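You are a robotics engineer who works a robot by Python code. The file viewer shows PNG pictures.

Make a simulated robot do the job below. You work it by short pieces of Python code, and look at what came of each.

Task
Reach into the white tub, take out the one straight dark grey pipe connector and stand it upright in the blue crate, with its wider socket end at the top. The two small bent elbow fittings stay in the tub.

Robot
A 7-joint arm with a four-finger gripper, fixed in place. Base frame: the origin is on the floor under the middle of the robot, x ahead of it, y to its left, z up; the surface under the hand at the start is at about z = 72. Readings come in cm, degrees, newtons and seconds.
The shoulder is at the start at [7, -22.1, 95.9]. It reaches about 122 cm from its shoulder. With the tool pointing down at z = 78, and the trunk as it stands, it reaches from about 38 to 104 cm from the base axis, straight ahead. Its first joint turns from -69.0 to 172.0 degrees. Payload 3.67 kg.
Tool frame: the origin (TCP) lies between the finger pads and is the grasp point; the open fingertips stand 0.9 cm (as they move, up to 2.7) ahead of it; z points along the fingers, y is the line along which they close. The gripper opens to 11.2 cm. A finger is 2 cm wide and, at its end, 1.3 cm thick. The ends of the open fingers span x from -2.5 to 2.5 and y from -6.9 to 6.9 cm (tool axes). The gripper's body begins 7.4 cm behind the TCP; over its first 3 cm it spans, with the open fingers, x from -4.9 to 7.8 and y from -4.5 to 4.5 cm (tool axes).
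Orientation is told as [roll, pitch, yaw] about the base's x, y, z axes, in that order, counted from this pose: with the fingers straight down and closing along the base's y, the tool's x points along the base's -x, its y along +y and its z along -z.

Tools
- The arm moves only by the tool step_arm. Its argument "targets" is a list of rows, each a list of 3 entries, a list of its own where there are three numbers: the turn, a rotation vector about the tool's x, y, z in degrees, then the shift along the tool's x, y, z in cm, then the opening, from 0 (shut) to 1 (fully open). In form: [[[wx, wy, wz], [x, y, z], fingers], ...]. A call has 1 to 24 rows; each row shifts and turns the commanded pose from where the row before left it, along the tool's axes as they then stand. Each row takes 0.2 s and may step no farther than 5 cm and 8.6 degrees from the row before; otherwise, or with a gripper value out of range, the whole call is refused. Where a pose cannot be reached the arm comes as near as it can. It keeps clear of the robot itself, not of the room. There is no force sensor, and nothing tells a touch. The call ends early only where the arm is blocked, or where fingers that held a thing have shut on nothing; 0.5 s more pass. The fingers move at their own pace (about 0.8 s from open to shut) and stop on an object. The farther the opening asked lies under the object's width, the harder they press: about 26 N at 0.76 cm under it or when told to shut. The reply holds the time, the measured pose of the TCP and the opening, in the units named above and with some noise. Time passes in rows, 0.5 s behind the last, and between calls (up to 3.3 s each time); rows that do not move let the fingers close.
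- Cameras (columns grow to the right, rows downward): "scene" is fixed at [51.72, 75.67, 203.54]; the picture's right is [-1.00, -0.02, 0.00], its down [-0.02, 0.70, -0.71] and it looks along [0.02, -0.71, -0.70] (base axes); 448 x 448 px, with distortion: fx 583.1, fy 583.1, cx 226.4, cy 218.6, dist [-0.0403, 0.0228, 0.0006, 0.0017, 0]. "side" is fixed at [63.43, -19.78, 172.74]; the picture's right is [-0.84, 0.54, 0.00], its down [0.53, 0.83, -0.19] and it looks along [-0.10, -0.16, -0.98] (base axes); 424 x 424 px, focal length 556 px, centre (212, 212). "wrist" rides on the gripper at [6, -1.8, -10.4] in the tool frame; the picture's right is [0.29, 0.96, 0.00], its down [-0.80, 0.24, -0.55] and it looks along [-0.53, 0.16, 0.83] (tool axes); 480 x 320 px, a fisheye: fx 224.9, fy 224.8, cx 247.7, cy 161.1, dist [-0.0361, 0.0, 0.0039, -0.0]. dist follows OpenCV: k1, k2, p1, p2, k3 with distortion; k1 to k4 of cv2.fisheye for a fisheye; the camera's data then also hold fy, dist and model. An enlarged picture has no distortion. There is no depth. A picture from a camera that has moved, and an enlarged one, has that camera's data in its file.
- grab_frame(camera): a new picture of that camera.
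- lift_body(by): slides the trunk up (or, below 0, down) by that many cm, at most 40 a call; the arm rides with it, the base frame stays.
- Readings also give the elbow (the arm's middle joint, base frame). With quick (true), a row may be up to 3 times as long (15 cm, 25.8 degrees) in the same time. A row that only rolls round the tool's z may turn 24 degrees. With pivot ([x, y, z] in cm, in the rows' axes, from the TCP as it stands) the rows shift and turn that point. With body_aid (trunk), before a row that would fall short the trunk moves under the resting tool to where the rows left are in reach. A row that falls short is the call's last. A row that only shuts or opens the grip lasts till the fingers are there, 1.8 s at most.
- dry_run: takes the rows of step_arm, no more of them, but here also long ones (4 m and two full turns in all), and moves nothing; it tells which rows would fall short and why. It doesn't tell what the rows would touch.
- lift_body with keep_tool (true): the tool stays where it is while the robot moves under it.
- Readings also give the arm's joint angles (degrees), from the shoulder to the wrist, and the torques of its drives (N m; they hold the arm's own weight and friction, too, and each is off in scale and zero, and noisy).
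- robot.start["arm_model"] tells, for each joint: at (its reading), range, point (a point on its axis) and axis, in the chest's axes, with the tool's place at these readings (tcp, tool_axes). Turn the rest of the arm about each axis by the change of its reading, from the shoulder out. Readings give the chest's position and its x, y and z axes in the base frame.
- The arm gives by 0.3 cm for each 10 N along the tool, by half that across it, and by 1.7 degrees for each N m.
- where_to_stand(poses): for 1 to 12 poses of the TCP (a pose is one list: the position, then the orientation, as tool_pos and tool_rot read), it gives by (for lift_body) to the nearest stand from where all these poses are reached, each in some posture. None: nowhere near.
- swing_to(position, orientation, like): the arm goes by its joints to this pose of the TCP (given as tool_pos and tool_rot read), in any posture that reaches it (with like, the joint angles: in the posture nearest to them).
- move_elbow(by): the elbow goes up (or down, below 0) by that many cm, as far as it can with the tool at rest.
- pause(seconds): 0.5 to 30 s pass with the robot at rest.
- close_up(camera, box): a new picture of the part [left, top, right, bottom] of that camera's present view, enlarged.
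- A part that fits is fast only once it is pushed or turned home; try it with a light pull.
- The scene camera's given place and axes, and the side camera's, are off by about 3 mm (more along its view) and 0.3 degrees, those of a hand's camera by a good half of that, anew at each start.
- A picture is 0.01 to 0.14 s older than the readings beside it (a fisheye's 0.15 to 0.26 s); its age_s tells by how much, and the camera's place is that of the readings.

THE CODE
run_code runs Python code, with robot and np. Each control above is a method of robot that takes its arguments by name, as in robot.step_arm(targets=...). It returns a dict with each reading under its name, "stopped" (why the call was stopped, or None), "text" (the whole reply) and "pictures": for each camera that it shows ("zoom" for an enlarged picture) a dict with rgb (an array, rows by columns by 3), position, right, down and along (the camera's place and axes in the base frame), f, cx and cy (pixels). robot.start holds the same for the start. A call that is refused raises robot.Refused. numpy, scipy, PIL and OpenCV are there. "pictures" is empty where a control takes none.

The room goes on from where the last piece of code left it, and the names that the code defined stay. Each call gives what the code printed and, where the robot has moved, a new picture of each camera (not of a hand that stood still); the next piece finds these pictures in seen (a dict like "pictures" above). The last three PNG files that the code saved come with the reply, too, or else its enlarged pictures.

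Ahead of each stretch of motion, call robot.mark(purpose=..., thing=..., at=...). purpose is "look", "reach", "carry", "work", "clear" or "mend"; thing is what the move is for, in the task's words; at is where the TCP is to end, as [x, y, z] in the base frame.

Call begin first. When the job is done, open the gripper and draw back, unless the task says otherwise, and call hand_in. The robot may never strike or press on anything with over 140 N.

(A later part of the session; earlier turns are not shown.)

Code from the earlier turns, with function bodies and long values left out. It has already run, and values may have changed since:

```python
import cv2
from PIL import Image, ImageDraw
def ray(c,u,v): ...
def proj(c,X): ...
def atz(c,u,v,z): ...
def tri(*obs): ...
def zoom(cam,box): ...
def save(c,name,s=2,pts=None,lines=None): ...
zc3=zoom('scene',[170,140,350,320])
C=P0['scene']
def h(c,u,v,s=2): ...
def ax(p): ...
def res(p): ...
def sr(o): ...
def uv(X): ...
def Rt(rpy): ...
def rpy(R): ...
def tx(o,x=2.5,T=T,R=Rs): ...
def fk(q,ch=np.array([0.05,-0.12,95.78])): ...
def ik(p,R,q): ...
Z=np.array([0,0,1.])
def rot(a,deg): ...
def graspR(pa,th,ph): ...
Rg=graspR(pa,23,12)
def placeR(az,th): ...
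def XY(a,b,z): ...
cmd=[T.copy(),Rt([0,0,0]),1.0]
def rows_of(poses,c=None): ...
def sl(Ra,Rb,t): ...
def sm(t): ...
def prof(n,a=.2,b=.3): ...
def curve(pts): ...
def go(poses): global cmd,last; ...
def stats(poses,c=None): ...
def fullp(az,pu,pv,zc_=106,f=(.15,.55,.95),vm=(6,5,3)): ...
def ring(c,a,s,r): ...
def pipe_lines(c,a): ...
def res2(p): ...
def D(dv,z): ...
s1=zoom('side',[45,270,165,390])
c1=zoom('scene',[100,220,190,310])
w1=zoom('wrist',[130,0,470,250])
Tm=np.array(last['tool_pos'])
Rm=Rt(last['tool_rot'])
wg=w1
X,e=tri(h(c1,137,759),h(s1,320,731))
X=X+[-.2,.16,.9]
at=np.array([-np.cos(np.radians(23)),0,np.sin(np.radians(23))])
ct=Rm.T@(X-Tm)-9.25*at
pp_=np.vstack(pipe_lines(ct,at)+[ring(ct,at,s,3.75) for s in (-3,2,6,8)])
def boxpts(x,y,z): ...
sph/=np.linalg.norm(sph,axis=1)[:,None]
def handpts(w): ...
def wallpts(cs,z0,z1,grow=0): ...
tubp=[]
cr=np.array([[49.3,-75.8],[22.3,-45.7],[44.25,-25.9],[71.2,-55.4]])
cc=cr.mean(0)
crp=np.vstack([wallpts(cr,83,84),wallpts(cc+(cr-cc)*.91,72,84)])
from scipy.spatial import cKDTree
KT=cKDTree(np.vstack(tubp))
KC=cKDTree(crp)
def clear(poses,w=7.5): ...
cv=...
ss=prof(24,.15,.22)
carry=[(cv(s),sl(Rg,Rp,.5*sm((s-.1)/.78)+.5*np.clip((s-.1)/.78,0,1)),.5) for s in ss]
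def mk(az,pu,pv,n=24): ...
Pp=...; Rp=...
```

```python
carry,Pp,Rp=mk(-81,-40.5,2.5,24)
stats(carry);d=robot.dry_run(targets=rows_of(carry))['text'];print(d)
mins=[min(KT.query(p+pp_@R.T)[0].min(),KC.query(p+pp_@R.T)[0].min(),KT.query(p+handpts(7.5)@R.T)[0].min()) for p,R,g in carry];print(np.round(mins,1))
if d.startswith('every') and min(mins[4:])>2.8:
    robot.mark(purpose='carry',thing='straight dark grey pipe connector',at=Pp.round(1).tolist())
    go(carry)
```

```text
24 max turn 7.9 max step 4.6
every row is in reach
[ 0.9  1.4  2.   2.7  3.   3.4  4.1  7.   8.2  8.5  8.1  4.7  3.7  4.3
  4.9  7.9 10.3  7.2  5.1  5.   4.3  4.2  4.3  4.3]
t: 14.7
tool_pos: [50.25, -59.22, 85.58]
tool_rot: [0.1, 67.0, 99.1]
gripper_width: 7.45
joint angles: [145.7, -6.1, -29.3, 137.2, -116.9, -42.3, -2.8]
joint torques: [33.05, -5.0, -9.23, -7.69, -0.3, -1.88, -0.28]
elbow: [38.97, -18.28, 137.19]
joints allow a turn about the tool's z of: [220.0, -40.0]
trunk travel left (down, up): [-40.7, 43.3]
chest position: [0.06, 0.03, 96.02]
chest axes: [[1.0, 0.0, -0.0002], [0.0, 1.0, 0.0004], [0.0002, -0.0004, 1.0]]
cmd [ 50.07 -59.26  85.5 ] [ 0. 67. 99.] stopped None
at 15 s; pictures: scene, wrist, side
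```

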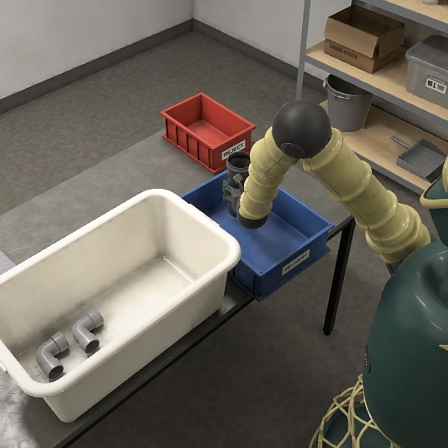

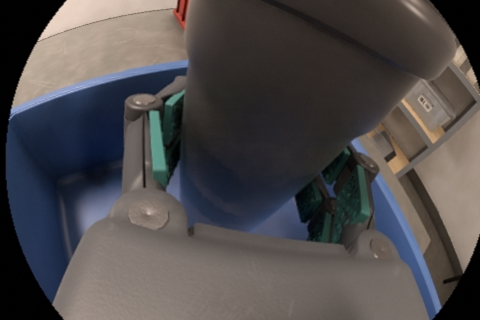

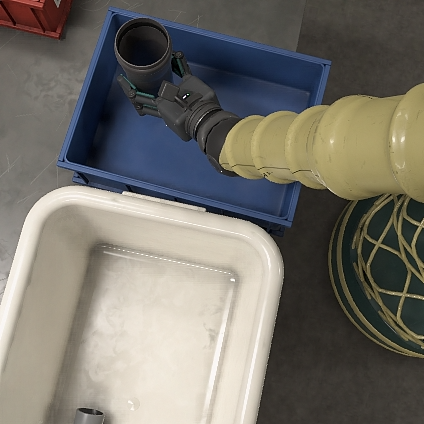

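```python
Tm=np.array(last['tool_pos']);Rm=Rt(last['tool_rot'])
s1=zoom('side',[95,5,215,125]);c1=zoom('scene',[200,145,280,225]);w1=zoom('wrist',[130,0,470,250])
L=pipe_lines(Tm+Rm@ct-np.array([-.2,.16,.9]),Rm@at)
save(s1,'b.png',lines=L);save(c1,'c.png',lines=L)
e=cv2.Canny(cv2.GaussianBlur(wg['rgb'],(3,3),0),20,50);im=w1['rgb'].copy();im[e>0]=[0,255,0];save({**w1,'rgb':im},'a.png')
```

```text
at 15 s; pictures: b.png, c.png, a.png
```

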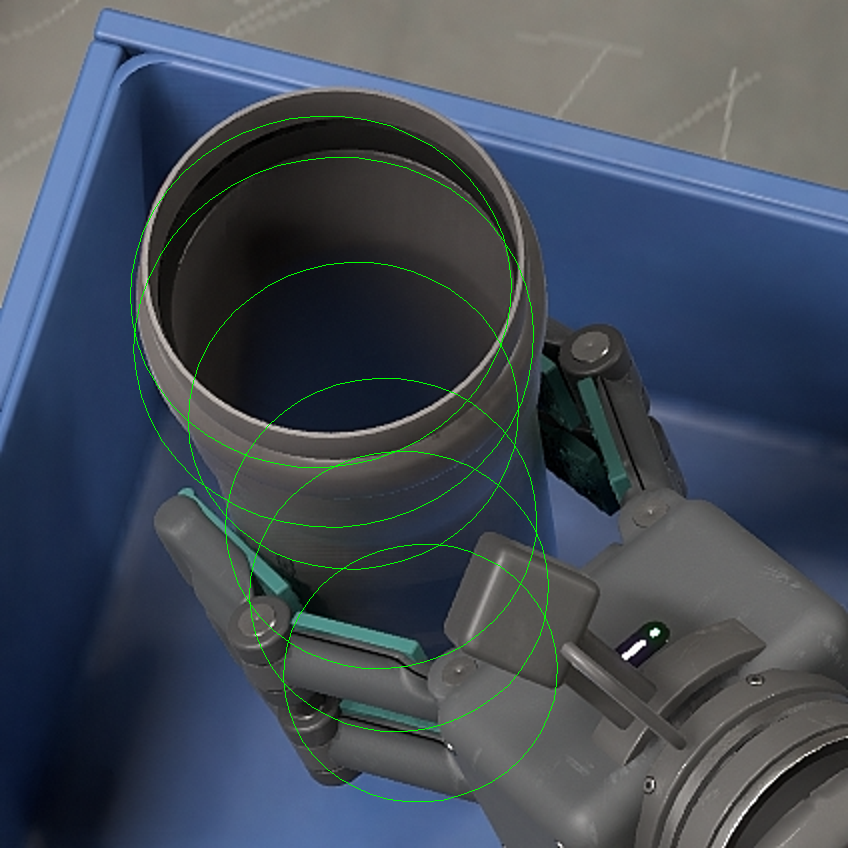

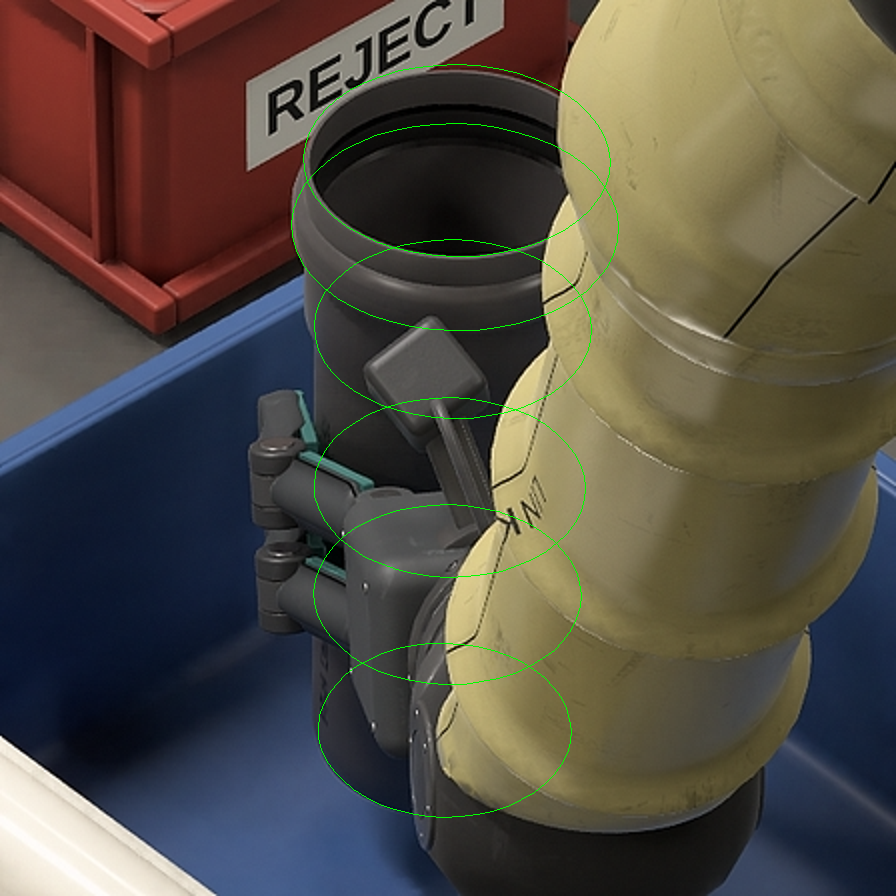

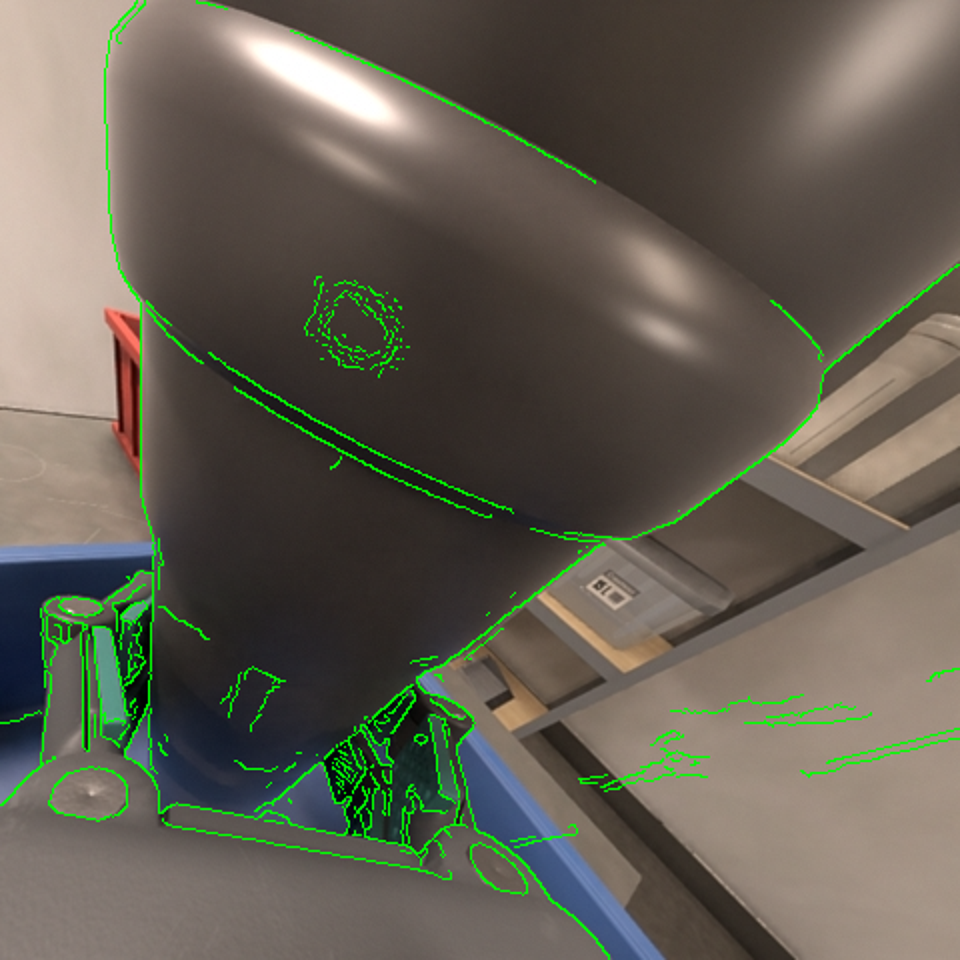

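```python
b=cmd[0].copy();wa=w1;sa=s1;ca=c1
go([(D(0,z),Rp,.5) for z in (84.8,83.8,83.0,82.45,82.1,81.9)])
s1=zoom('side',[95,5,215,125]);c1=zoom('scene',[200,155,280,235]);w1=zoom('wrist',[130,0,470,250])
save(s1,'b.png');save({**c1,'rgb':np.clip(c1['rgb']*1.8,0,255).astype(np.uint8)},'c.png')
im=w1['rgb'].copy();im[e>0]=[0,255,0];save({**w1,'rgb':im},'a.png')
```

```text
t: 16.1
tool_pos: [50.36, -59.33, 81.98]
tool_rot: [0.2, 67.1, 99.2]
gripper_width: 7.45
joint angles: [141.5, -4.0, -27.9, 136.7, -118.7, -45.2, 1.7]
joint torques: [34.76, -5.45, -8.87, -5.99, -0.29, -1.93, -0.16]
elbow: [42.1, -20.42, 134.68]
joints allow a turn about the tool's z of: [220.0, -50.0]
trunk travel left (down, up): [-40.7, 43.3]
chest position: [0.07, 0.02, 96.02]
chest axes: [[1.0, 0.0, -0.0003], [0.0, 1.0, 0.0005], [0.0003, -0.0005, 1.0]]
cmd [ 50.07 -59.26  81.9 ] [ 0. 67. 99.] stopped None
at 16 s; pictures: scene, wrist, side, b.png, c.png, a.png
```

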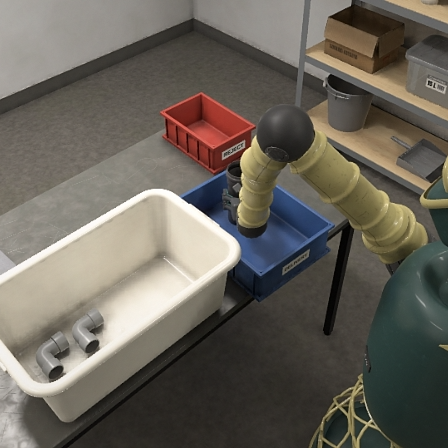

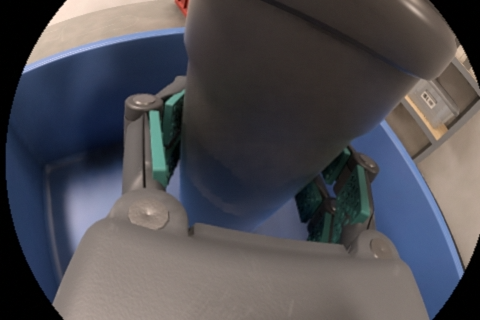

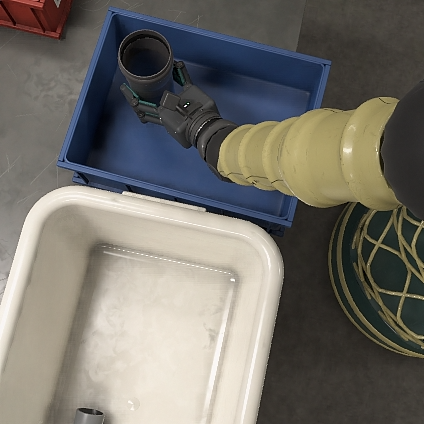

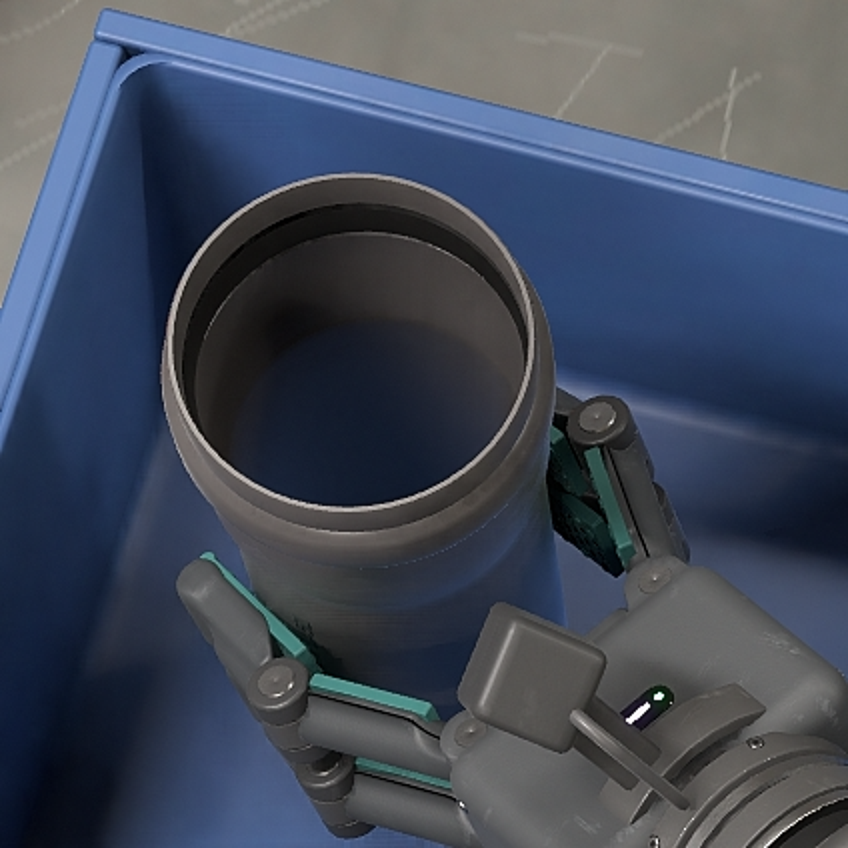

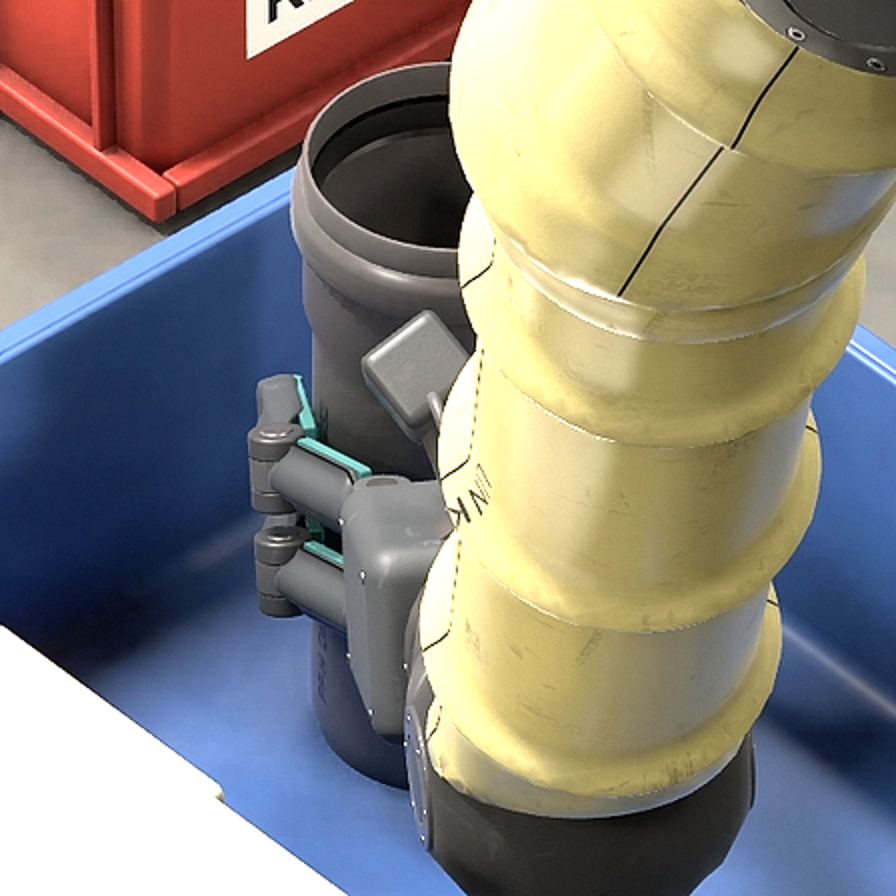

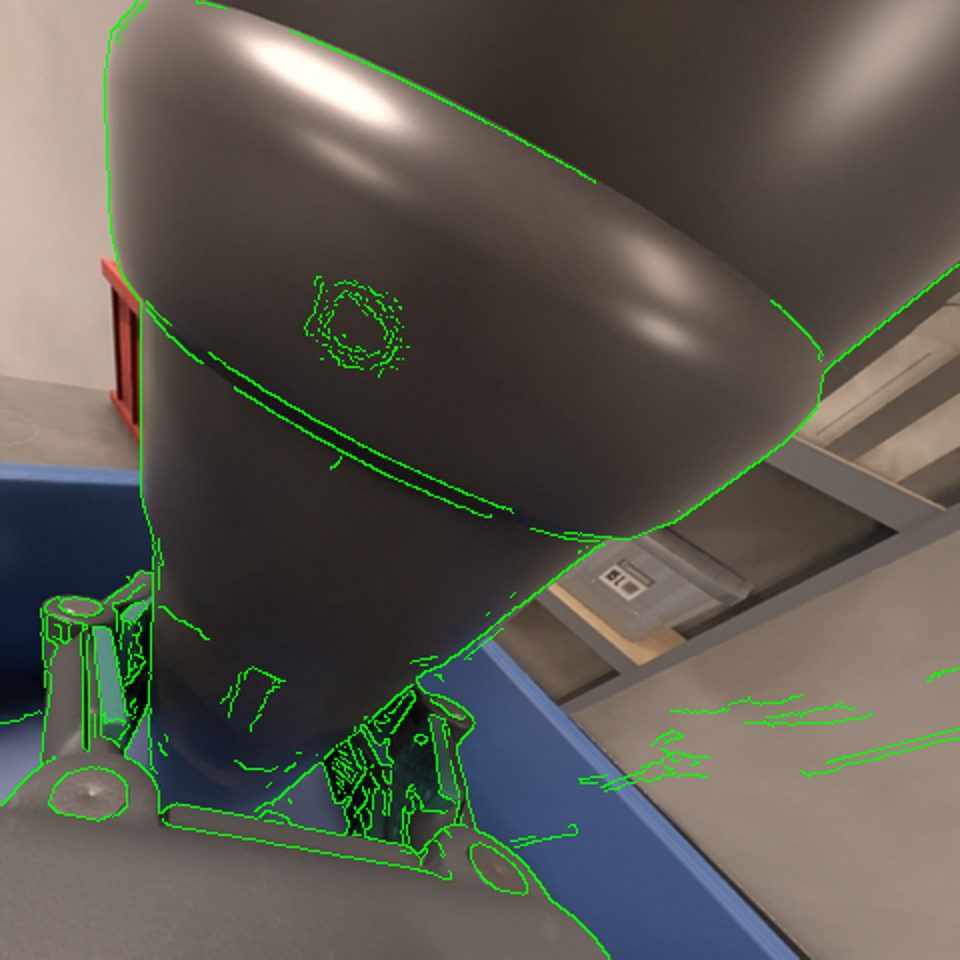

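```python
Tm=np.array(last['tool_pos']);Rm=Rt(last['tool_rot'])
def zon(o,xy):
    o,d=ray(*o);t=(np.array(xy)-o[:2])@d[:2]/(d[:2]@d[:2]);return (o+d*t).round(2)
print(zon(h(zc3,452,678),(44.3,-25.94)),zon(h(zc3,445,806),(44.3,-25.94)))
print(zon(h(zc3,820,424),(22.37,-45.89)),zon(h(zc3,797,553),(22.37,-45.89)))
pb=Tm+Rm@(ct+9.25*at);print('pipe bottom',pb)
c2=zoom('scene',[220,200,256,236]);w2=zoom('wrist',[160,150,300,250]);w3=zoom('wrist',[0,50,140,250])
save({**c2,'rgb':np.clip(c2['rgb']*2.2,0,255).astype(np.uint8)},'a.png',pts=ring(pb-[-.2,.16,.9],Rm@at,0,3.62))
save({**w2,'rgb':np.clip(w2['rgb']*2.2,0,255).astype(np.uint8)},'b.png',pts=ring(pb,Rm@at,0,3.62))
save(w3,'c.png')
```

```text
[ 44.73 -25.97  82.66] [ 44.66 -25.97  71.39]
[ 22.63 -45.95  82.65] [ 22.59 -45.94  71.41]
pipe bottom [ 50.41254886 -59.74511686  72.29747536]
at 16 s; pictures: a.png, b.png, c.png
```

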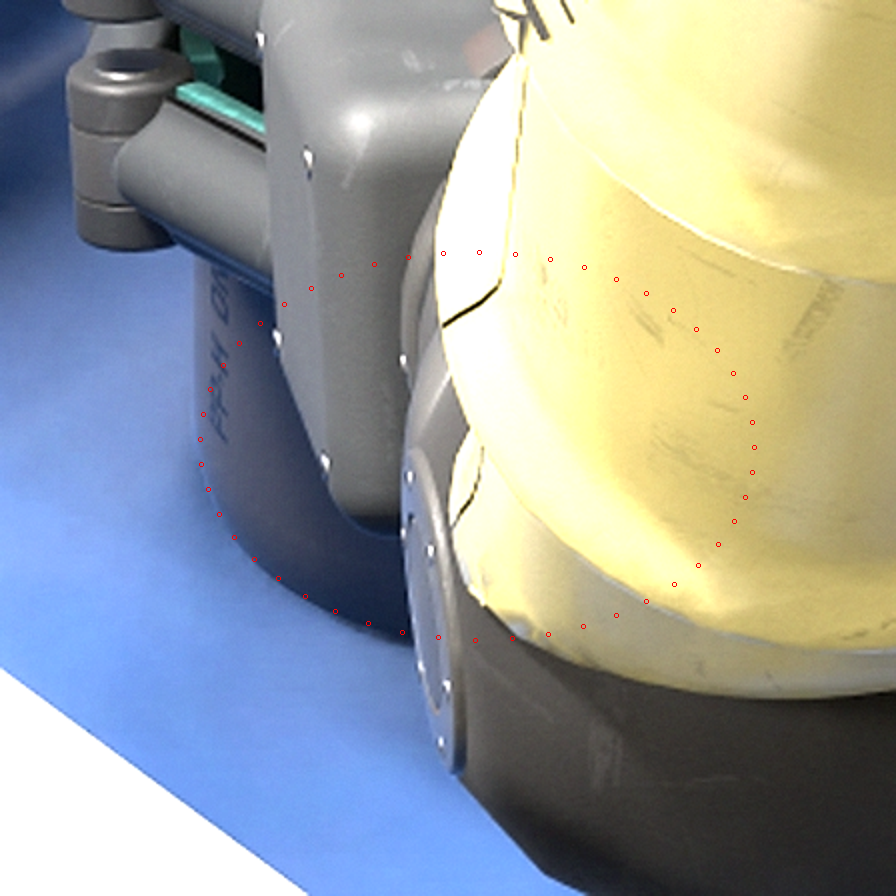

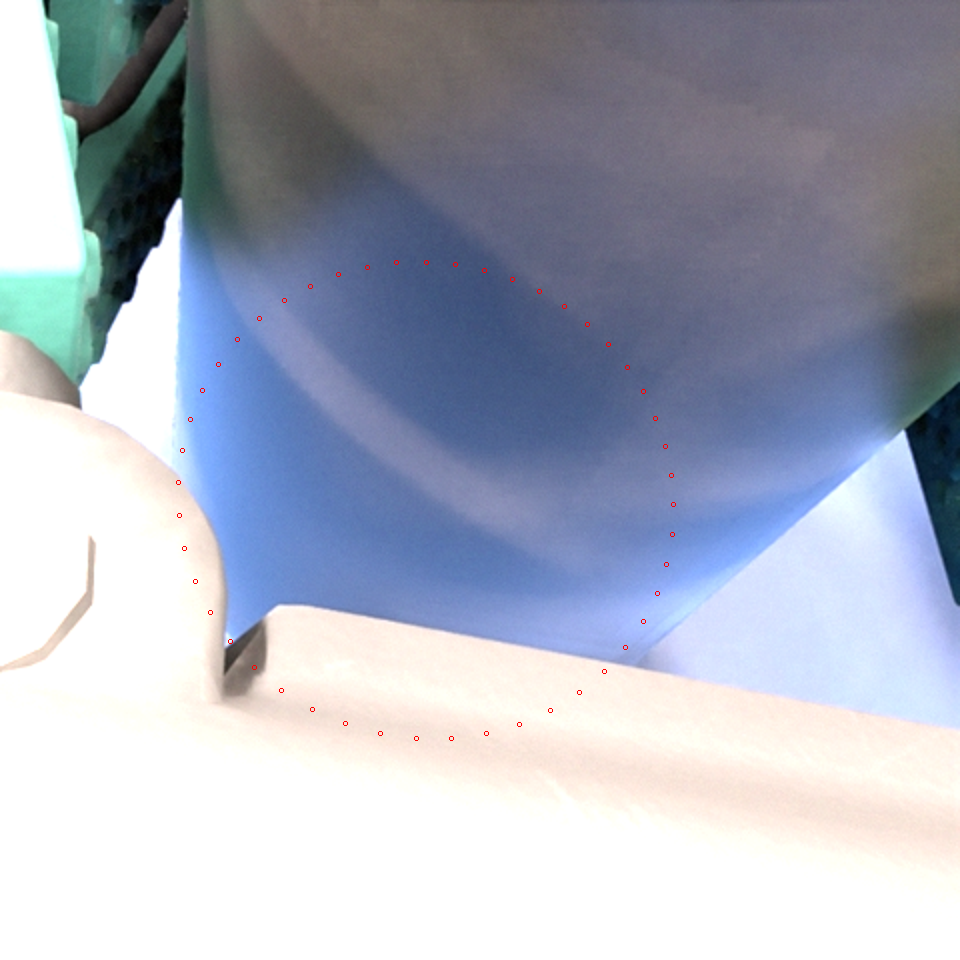

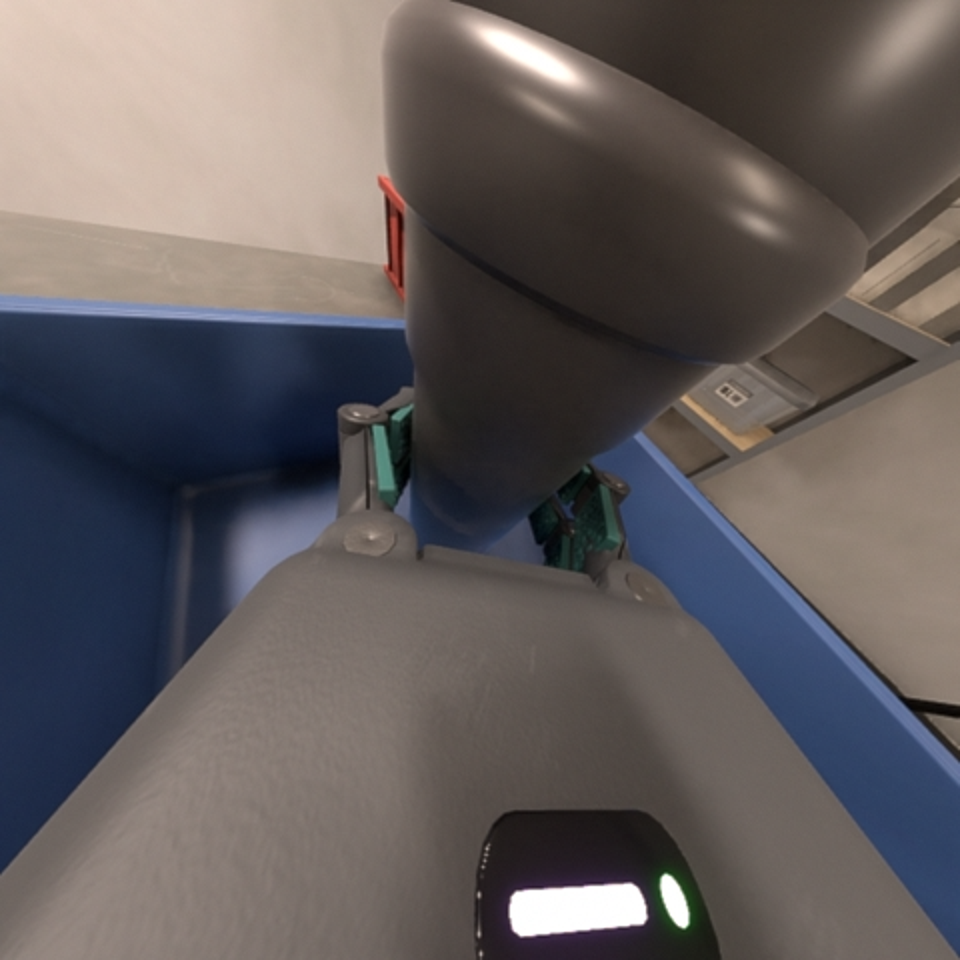

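```python
go([(D(0,z),Rp,.5) for z in (81.68,81.5)])
w1=zoom('wrist',[130,0,470,250]);c3=zoom('scene',[220,200,256,236])
im=w1['rgb'].copy();im[e>0]=[0,255,0];save({**w1,'rgb':im},'a.png')
save({**c3,'rgb':np.clip(c3['rgb']*2.2,0,255).astype(np.uint8)},'b.png',pts=ring(pb-[-.2,.16,.9],Rm@at,0,3.62))
```

```text
t: 16.7
tool_pos: [50.35, -59.29, 81.96]
tool_rot: [0.1, 67.3, 99.2]
gripper_width: 7.45
joint angles: [141.3, -4.0, -27.9, 136.7, -118.9, -45.5, 2.0]
joint torques: [28.44, -1.65, -5.47, -2.34, -0.01, 0.67, -0.22]
elbow: [42.32, -20.18, 134.41]
joints allow a turn about the tool's z of: [220.0, -60.0]
trunk travel left (down, up): [-40.7, 43.3]
chest position: [0.03, 0.07, 96.05]
chest axes: [[1.0, 0.0, 0.0002], [0.0, 1.0, -0.0001], [-0.0002, 0.0001, 1.0]]
cmd [ 50.07 -59.26  81.5 ] [ 0. 67. 99.] stopped None
at 17 s; pictures: scene, wrist, side, a.png, b.png
```

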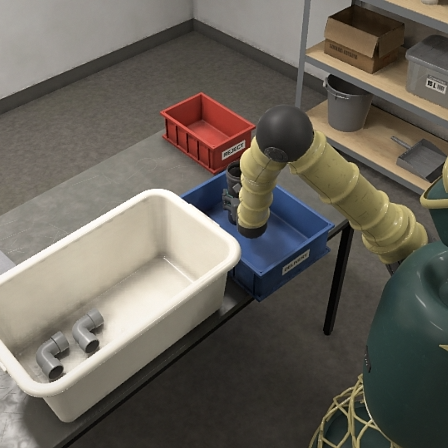

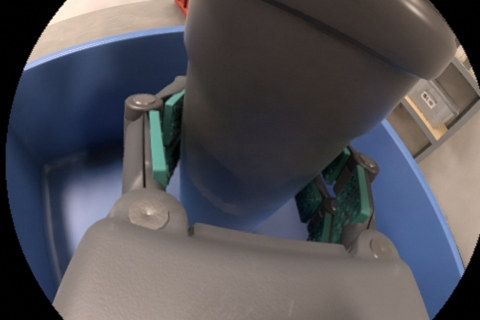

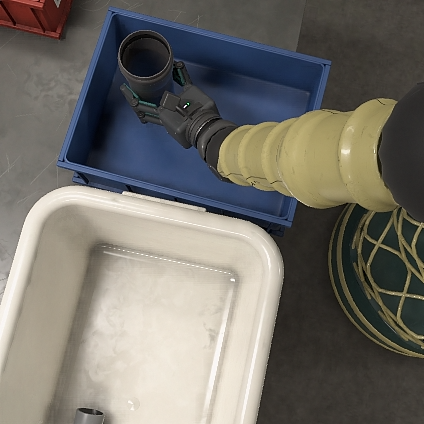

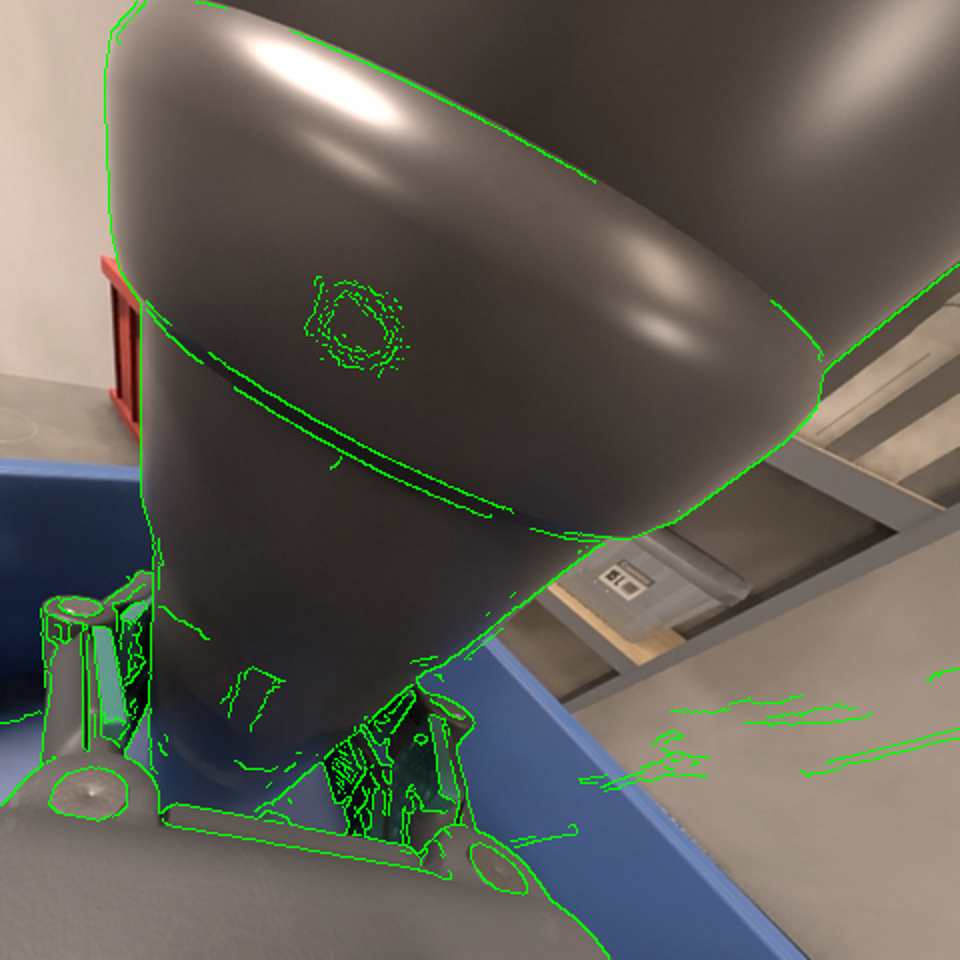

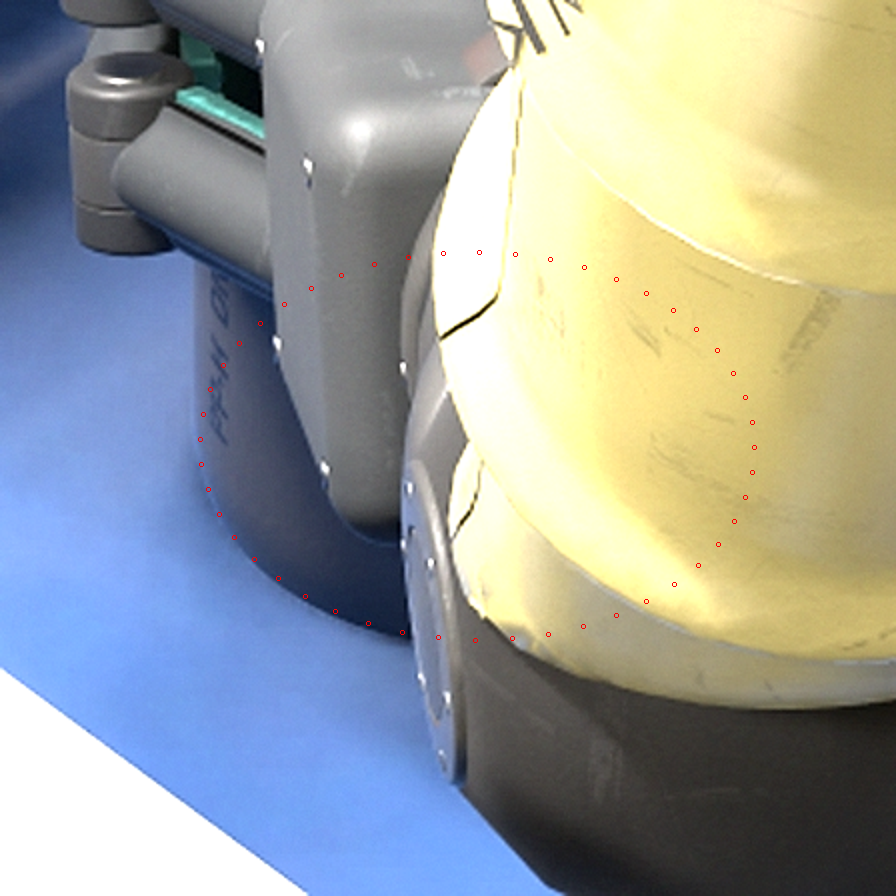

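```python
Tm=np.array(last['tool_pos']);Rm=Rt(last['tool_rot']);off=np.array([.28,-.05,.08])
cS=Tm+Rm@ct;aS=-Z
KP=cKDTree(np.vstack([ring(cS,aS,s,3.75 if s>-5.7 else (4.4 if -10.6<s<-9 else 4.08)) for s in np.arange(-11.5,9.3,.3)]))
back=-Rp[:,2].copy();back[2]=0;back/=np.linalg.norm(back)
p0=D(0,81.8)
rel=[(p0,Rp,.66),(p0,Rp,.8),(p0,Rp,1.)]
cv=curve([p0,p0+back*2+Z*2.5,p0+back*2.6+Z*8,p0+back*4.5+Z*13,p0+back*9+Z*18])
ret=[(cv(s),Rp,1.) for s in prof(11,.3,.3)]
for p,R,g in rel[-1:]+ret:
    H=p+off+handpts(11.2)@R.T;print(uv(p),[k.query(H)[0].min().round(1) for k in (KP,KT,KC)])
stats(rel+ret);print(robot.dry_run(targets=rows_of(rel+ret))['text'])
# tub rim check against the hand in the side picture
s2=zoom('side',[150,110,300,260]);save(s2,'a.png',lines=[[XY(-19.0,k,95.5) for k in (-5,10,25)]])
```

```text
[-40.5   2.5  81.8] [np.float64(1.3), np.float64(4.8), np.float64(2.1)]
[-40.3   2.8  82.1] [np.float64(1.7), np.float64(4.6), np.float64(2.3)]
[-39.7   3.5  83. ] [np.float64(1.9), np.float64(3.8), np.float64(2.8)]
[-39.2   4.2  84.7] [np.float64(1.8), np.float64(3.0), np.float64(3.7)]
[-39.1   4.4  87.4] [np.float64(1.5), np.float64(2.6), np.float64(4.5)]
[-38.9   4.6  90.1] [np.float64(1.2), np.float64(3.1), np.float64(5.5)]
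[-38.4   5.3  92.7] [np.float64(1.5), np.float64(3.9), np.float64(7.6)]
[-37.7   6.2  95.1] [np.float64(2.5), np.float64(5.0), np.float64(9.8)]
[-36.8   7.5  97.2] [np.float64(4.0), np.float64(6.3), np.float64(12.1)]
[-35.9   8.6  98.7] [np.float64(5.5), np.float64(7.3), np.float64(13.3)]
[-35.3   9.4  99.5] [np.float64(6.6), np.float64(7.1), np.float64(13.8)]
[-35.1   9.7  99.8] [np.float64(7.0), np.float64(7.0), np.float64(13.9)]
14 max turn 0.0 max step 2.7
every row is in reach
at 17 s; pictures: scene, wrist, side, a.png
```

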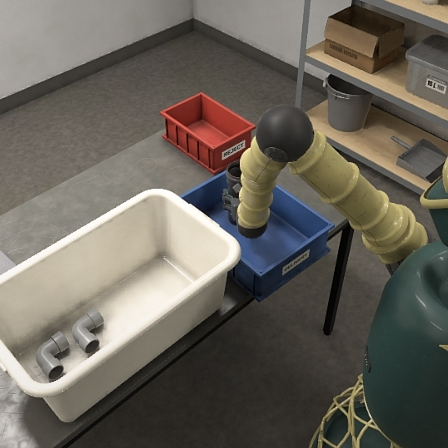

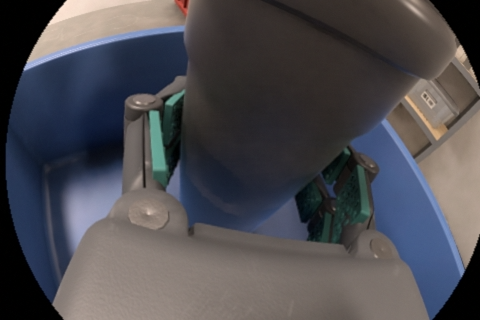

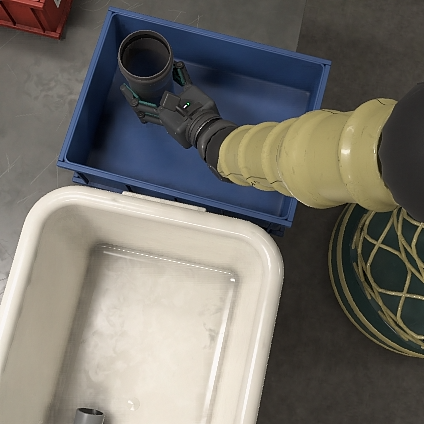

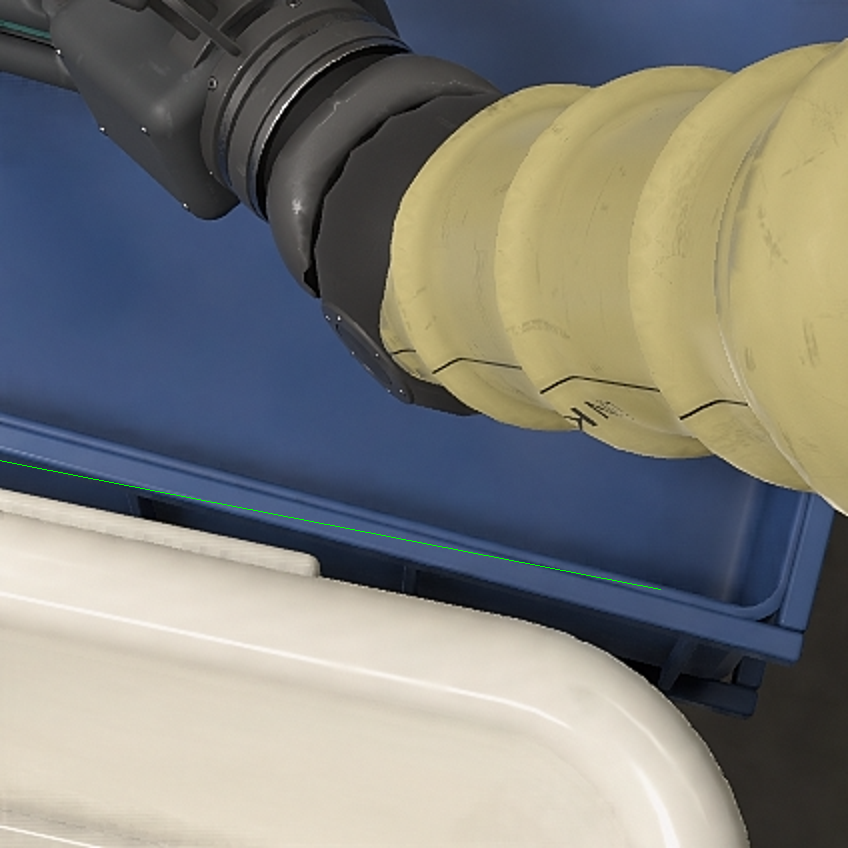

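```python
cv=curve([p0,p0+back*2.2+Z*2.5,p0+back*3.6+Z*7.5,p0+back*5.8+Z*13,p0+back*9+Z*18.5])
ret=[(cv(s),Rp,1.) for s in prof(11,.3,.3)]
d=robot.dry_run(targets=rows_of(rel+ret))['text'];print(d)
if d.startswith('every'):
    robot.mark(purpose='clear',thing='straight dark grey pipe connector',at=ret[-1][0].round(1).tolist())
    go(rel+ret)
    s1=zoom('side',[95,5,215,125]);c1=zoom('scene',[190,130,300,240])
    save(s1,'a.png');save(c1,'b.png')
    n=robot.grab_frame(camera='scene')['pictures']['scene']
    Image.fromarray((n['rgb']//2+C['rgb']//2)).resize((896,896),Image.BICUBIC).save('c.png')
```

```text
every row is in reach
t: 20.8
tool_pos: [48.8, -50.23, 100.35]
tool_rot: [0.2, 67.2, 99.2]
gripper_width: 11.16
joint angles: [168.6, -14.8, -20.1, 139.7, -89.4, -41.9, -36.0]
joint torques: [22.27, 1.11, -7.02, -11.74, -0.91, -1.49, -0.29]
elbow: [20.35, -10.26, 144.79]
joints allow a turn about the tool's z of: [110.0, -130.0]
trunk travel left (down, up): [-40.7, 43.3]
chest position: [0.0, 0.03, 95.87]
chest axes: [[1.0, 0.0, -0.0002], [0.0, 1.0, 0.0003], [0.0002, -0.0003, 1.0]]
cmd [ 48.66 -50.37 100.3 ] [ 0. 67. 99.] stopped None
at 21 s; pictures: scene, wrist, side, a.png, b.png, c.png
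```

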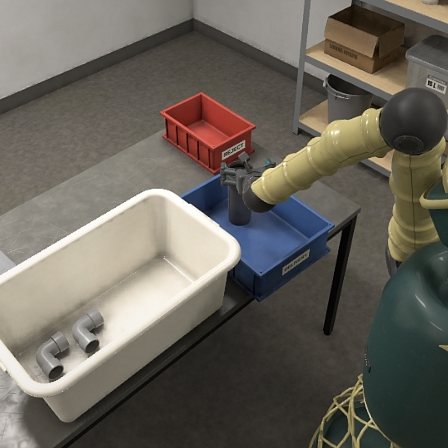

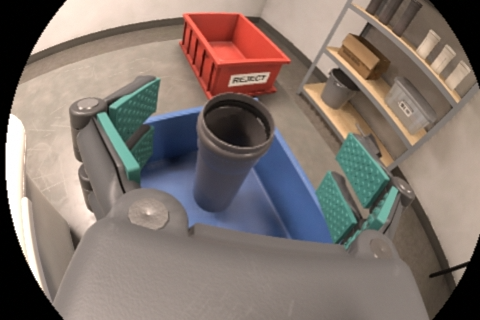

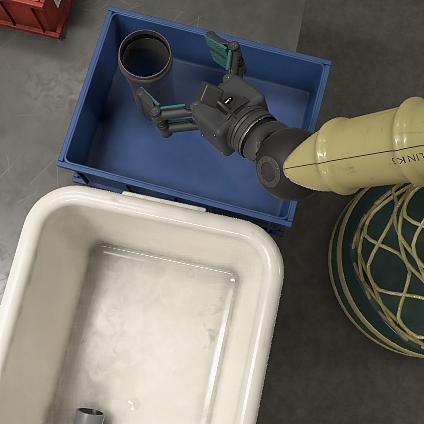

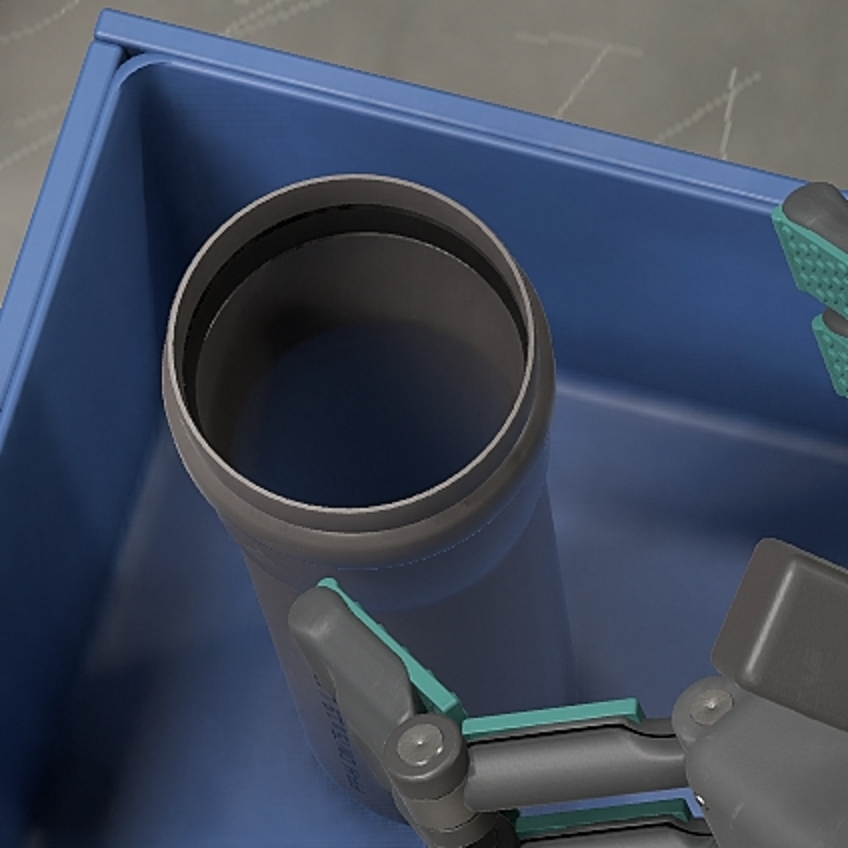

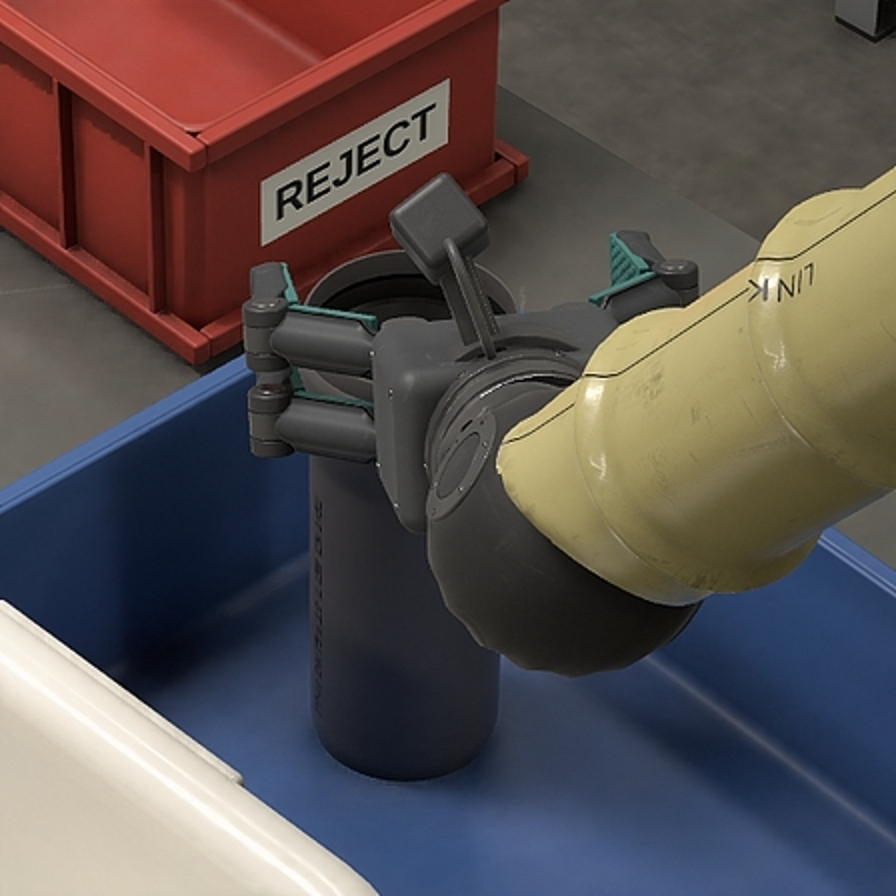

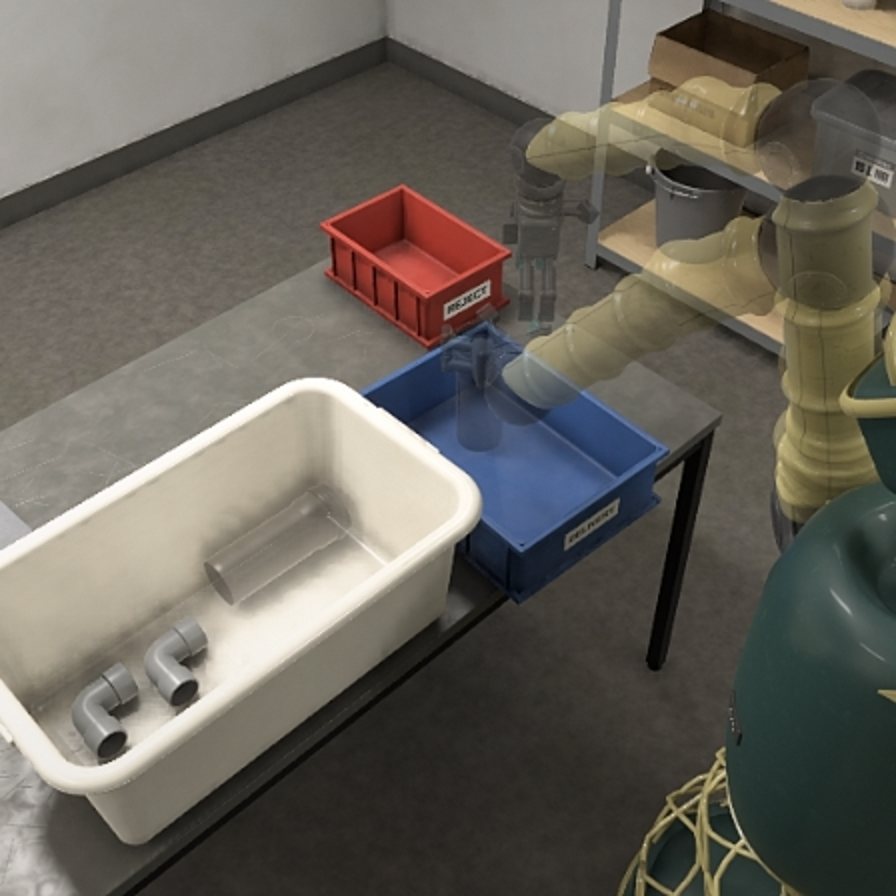

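Request:
hand_in()

```text
Handed in.
```

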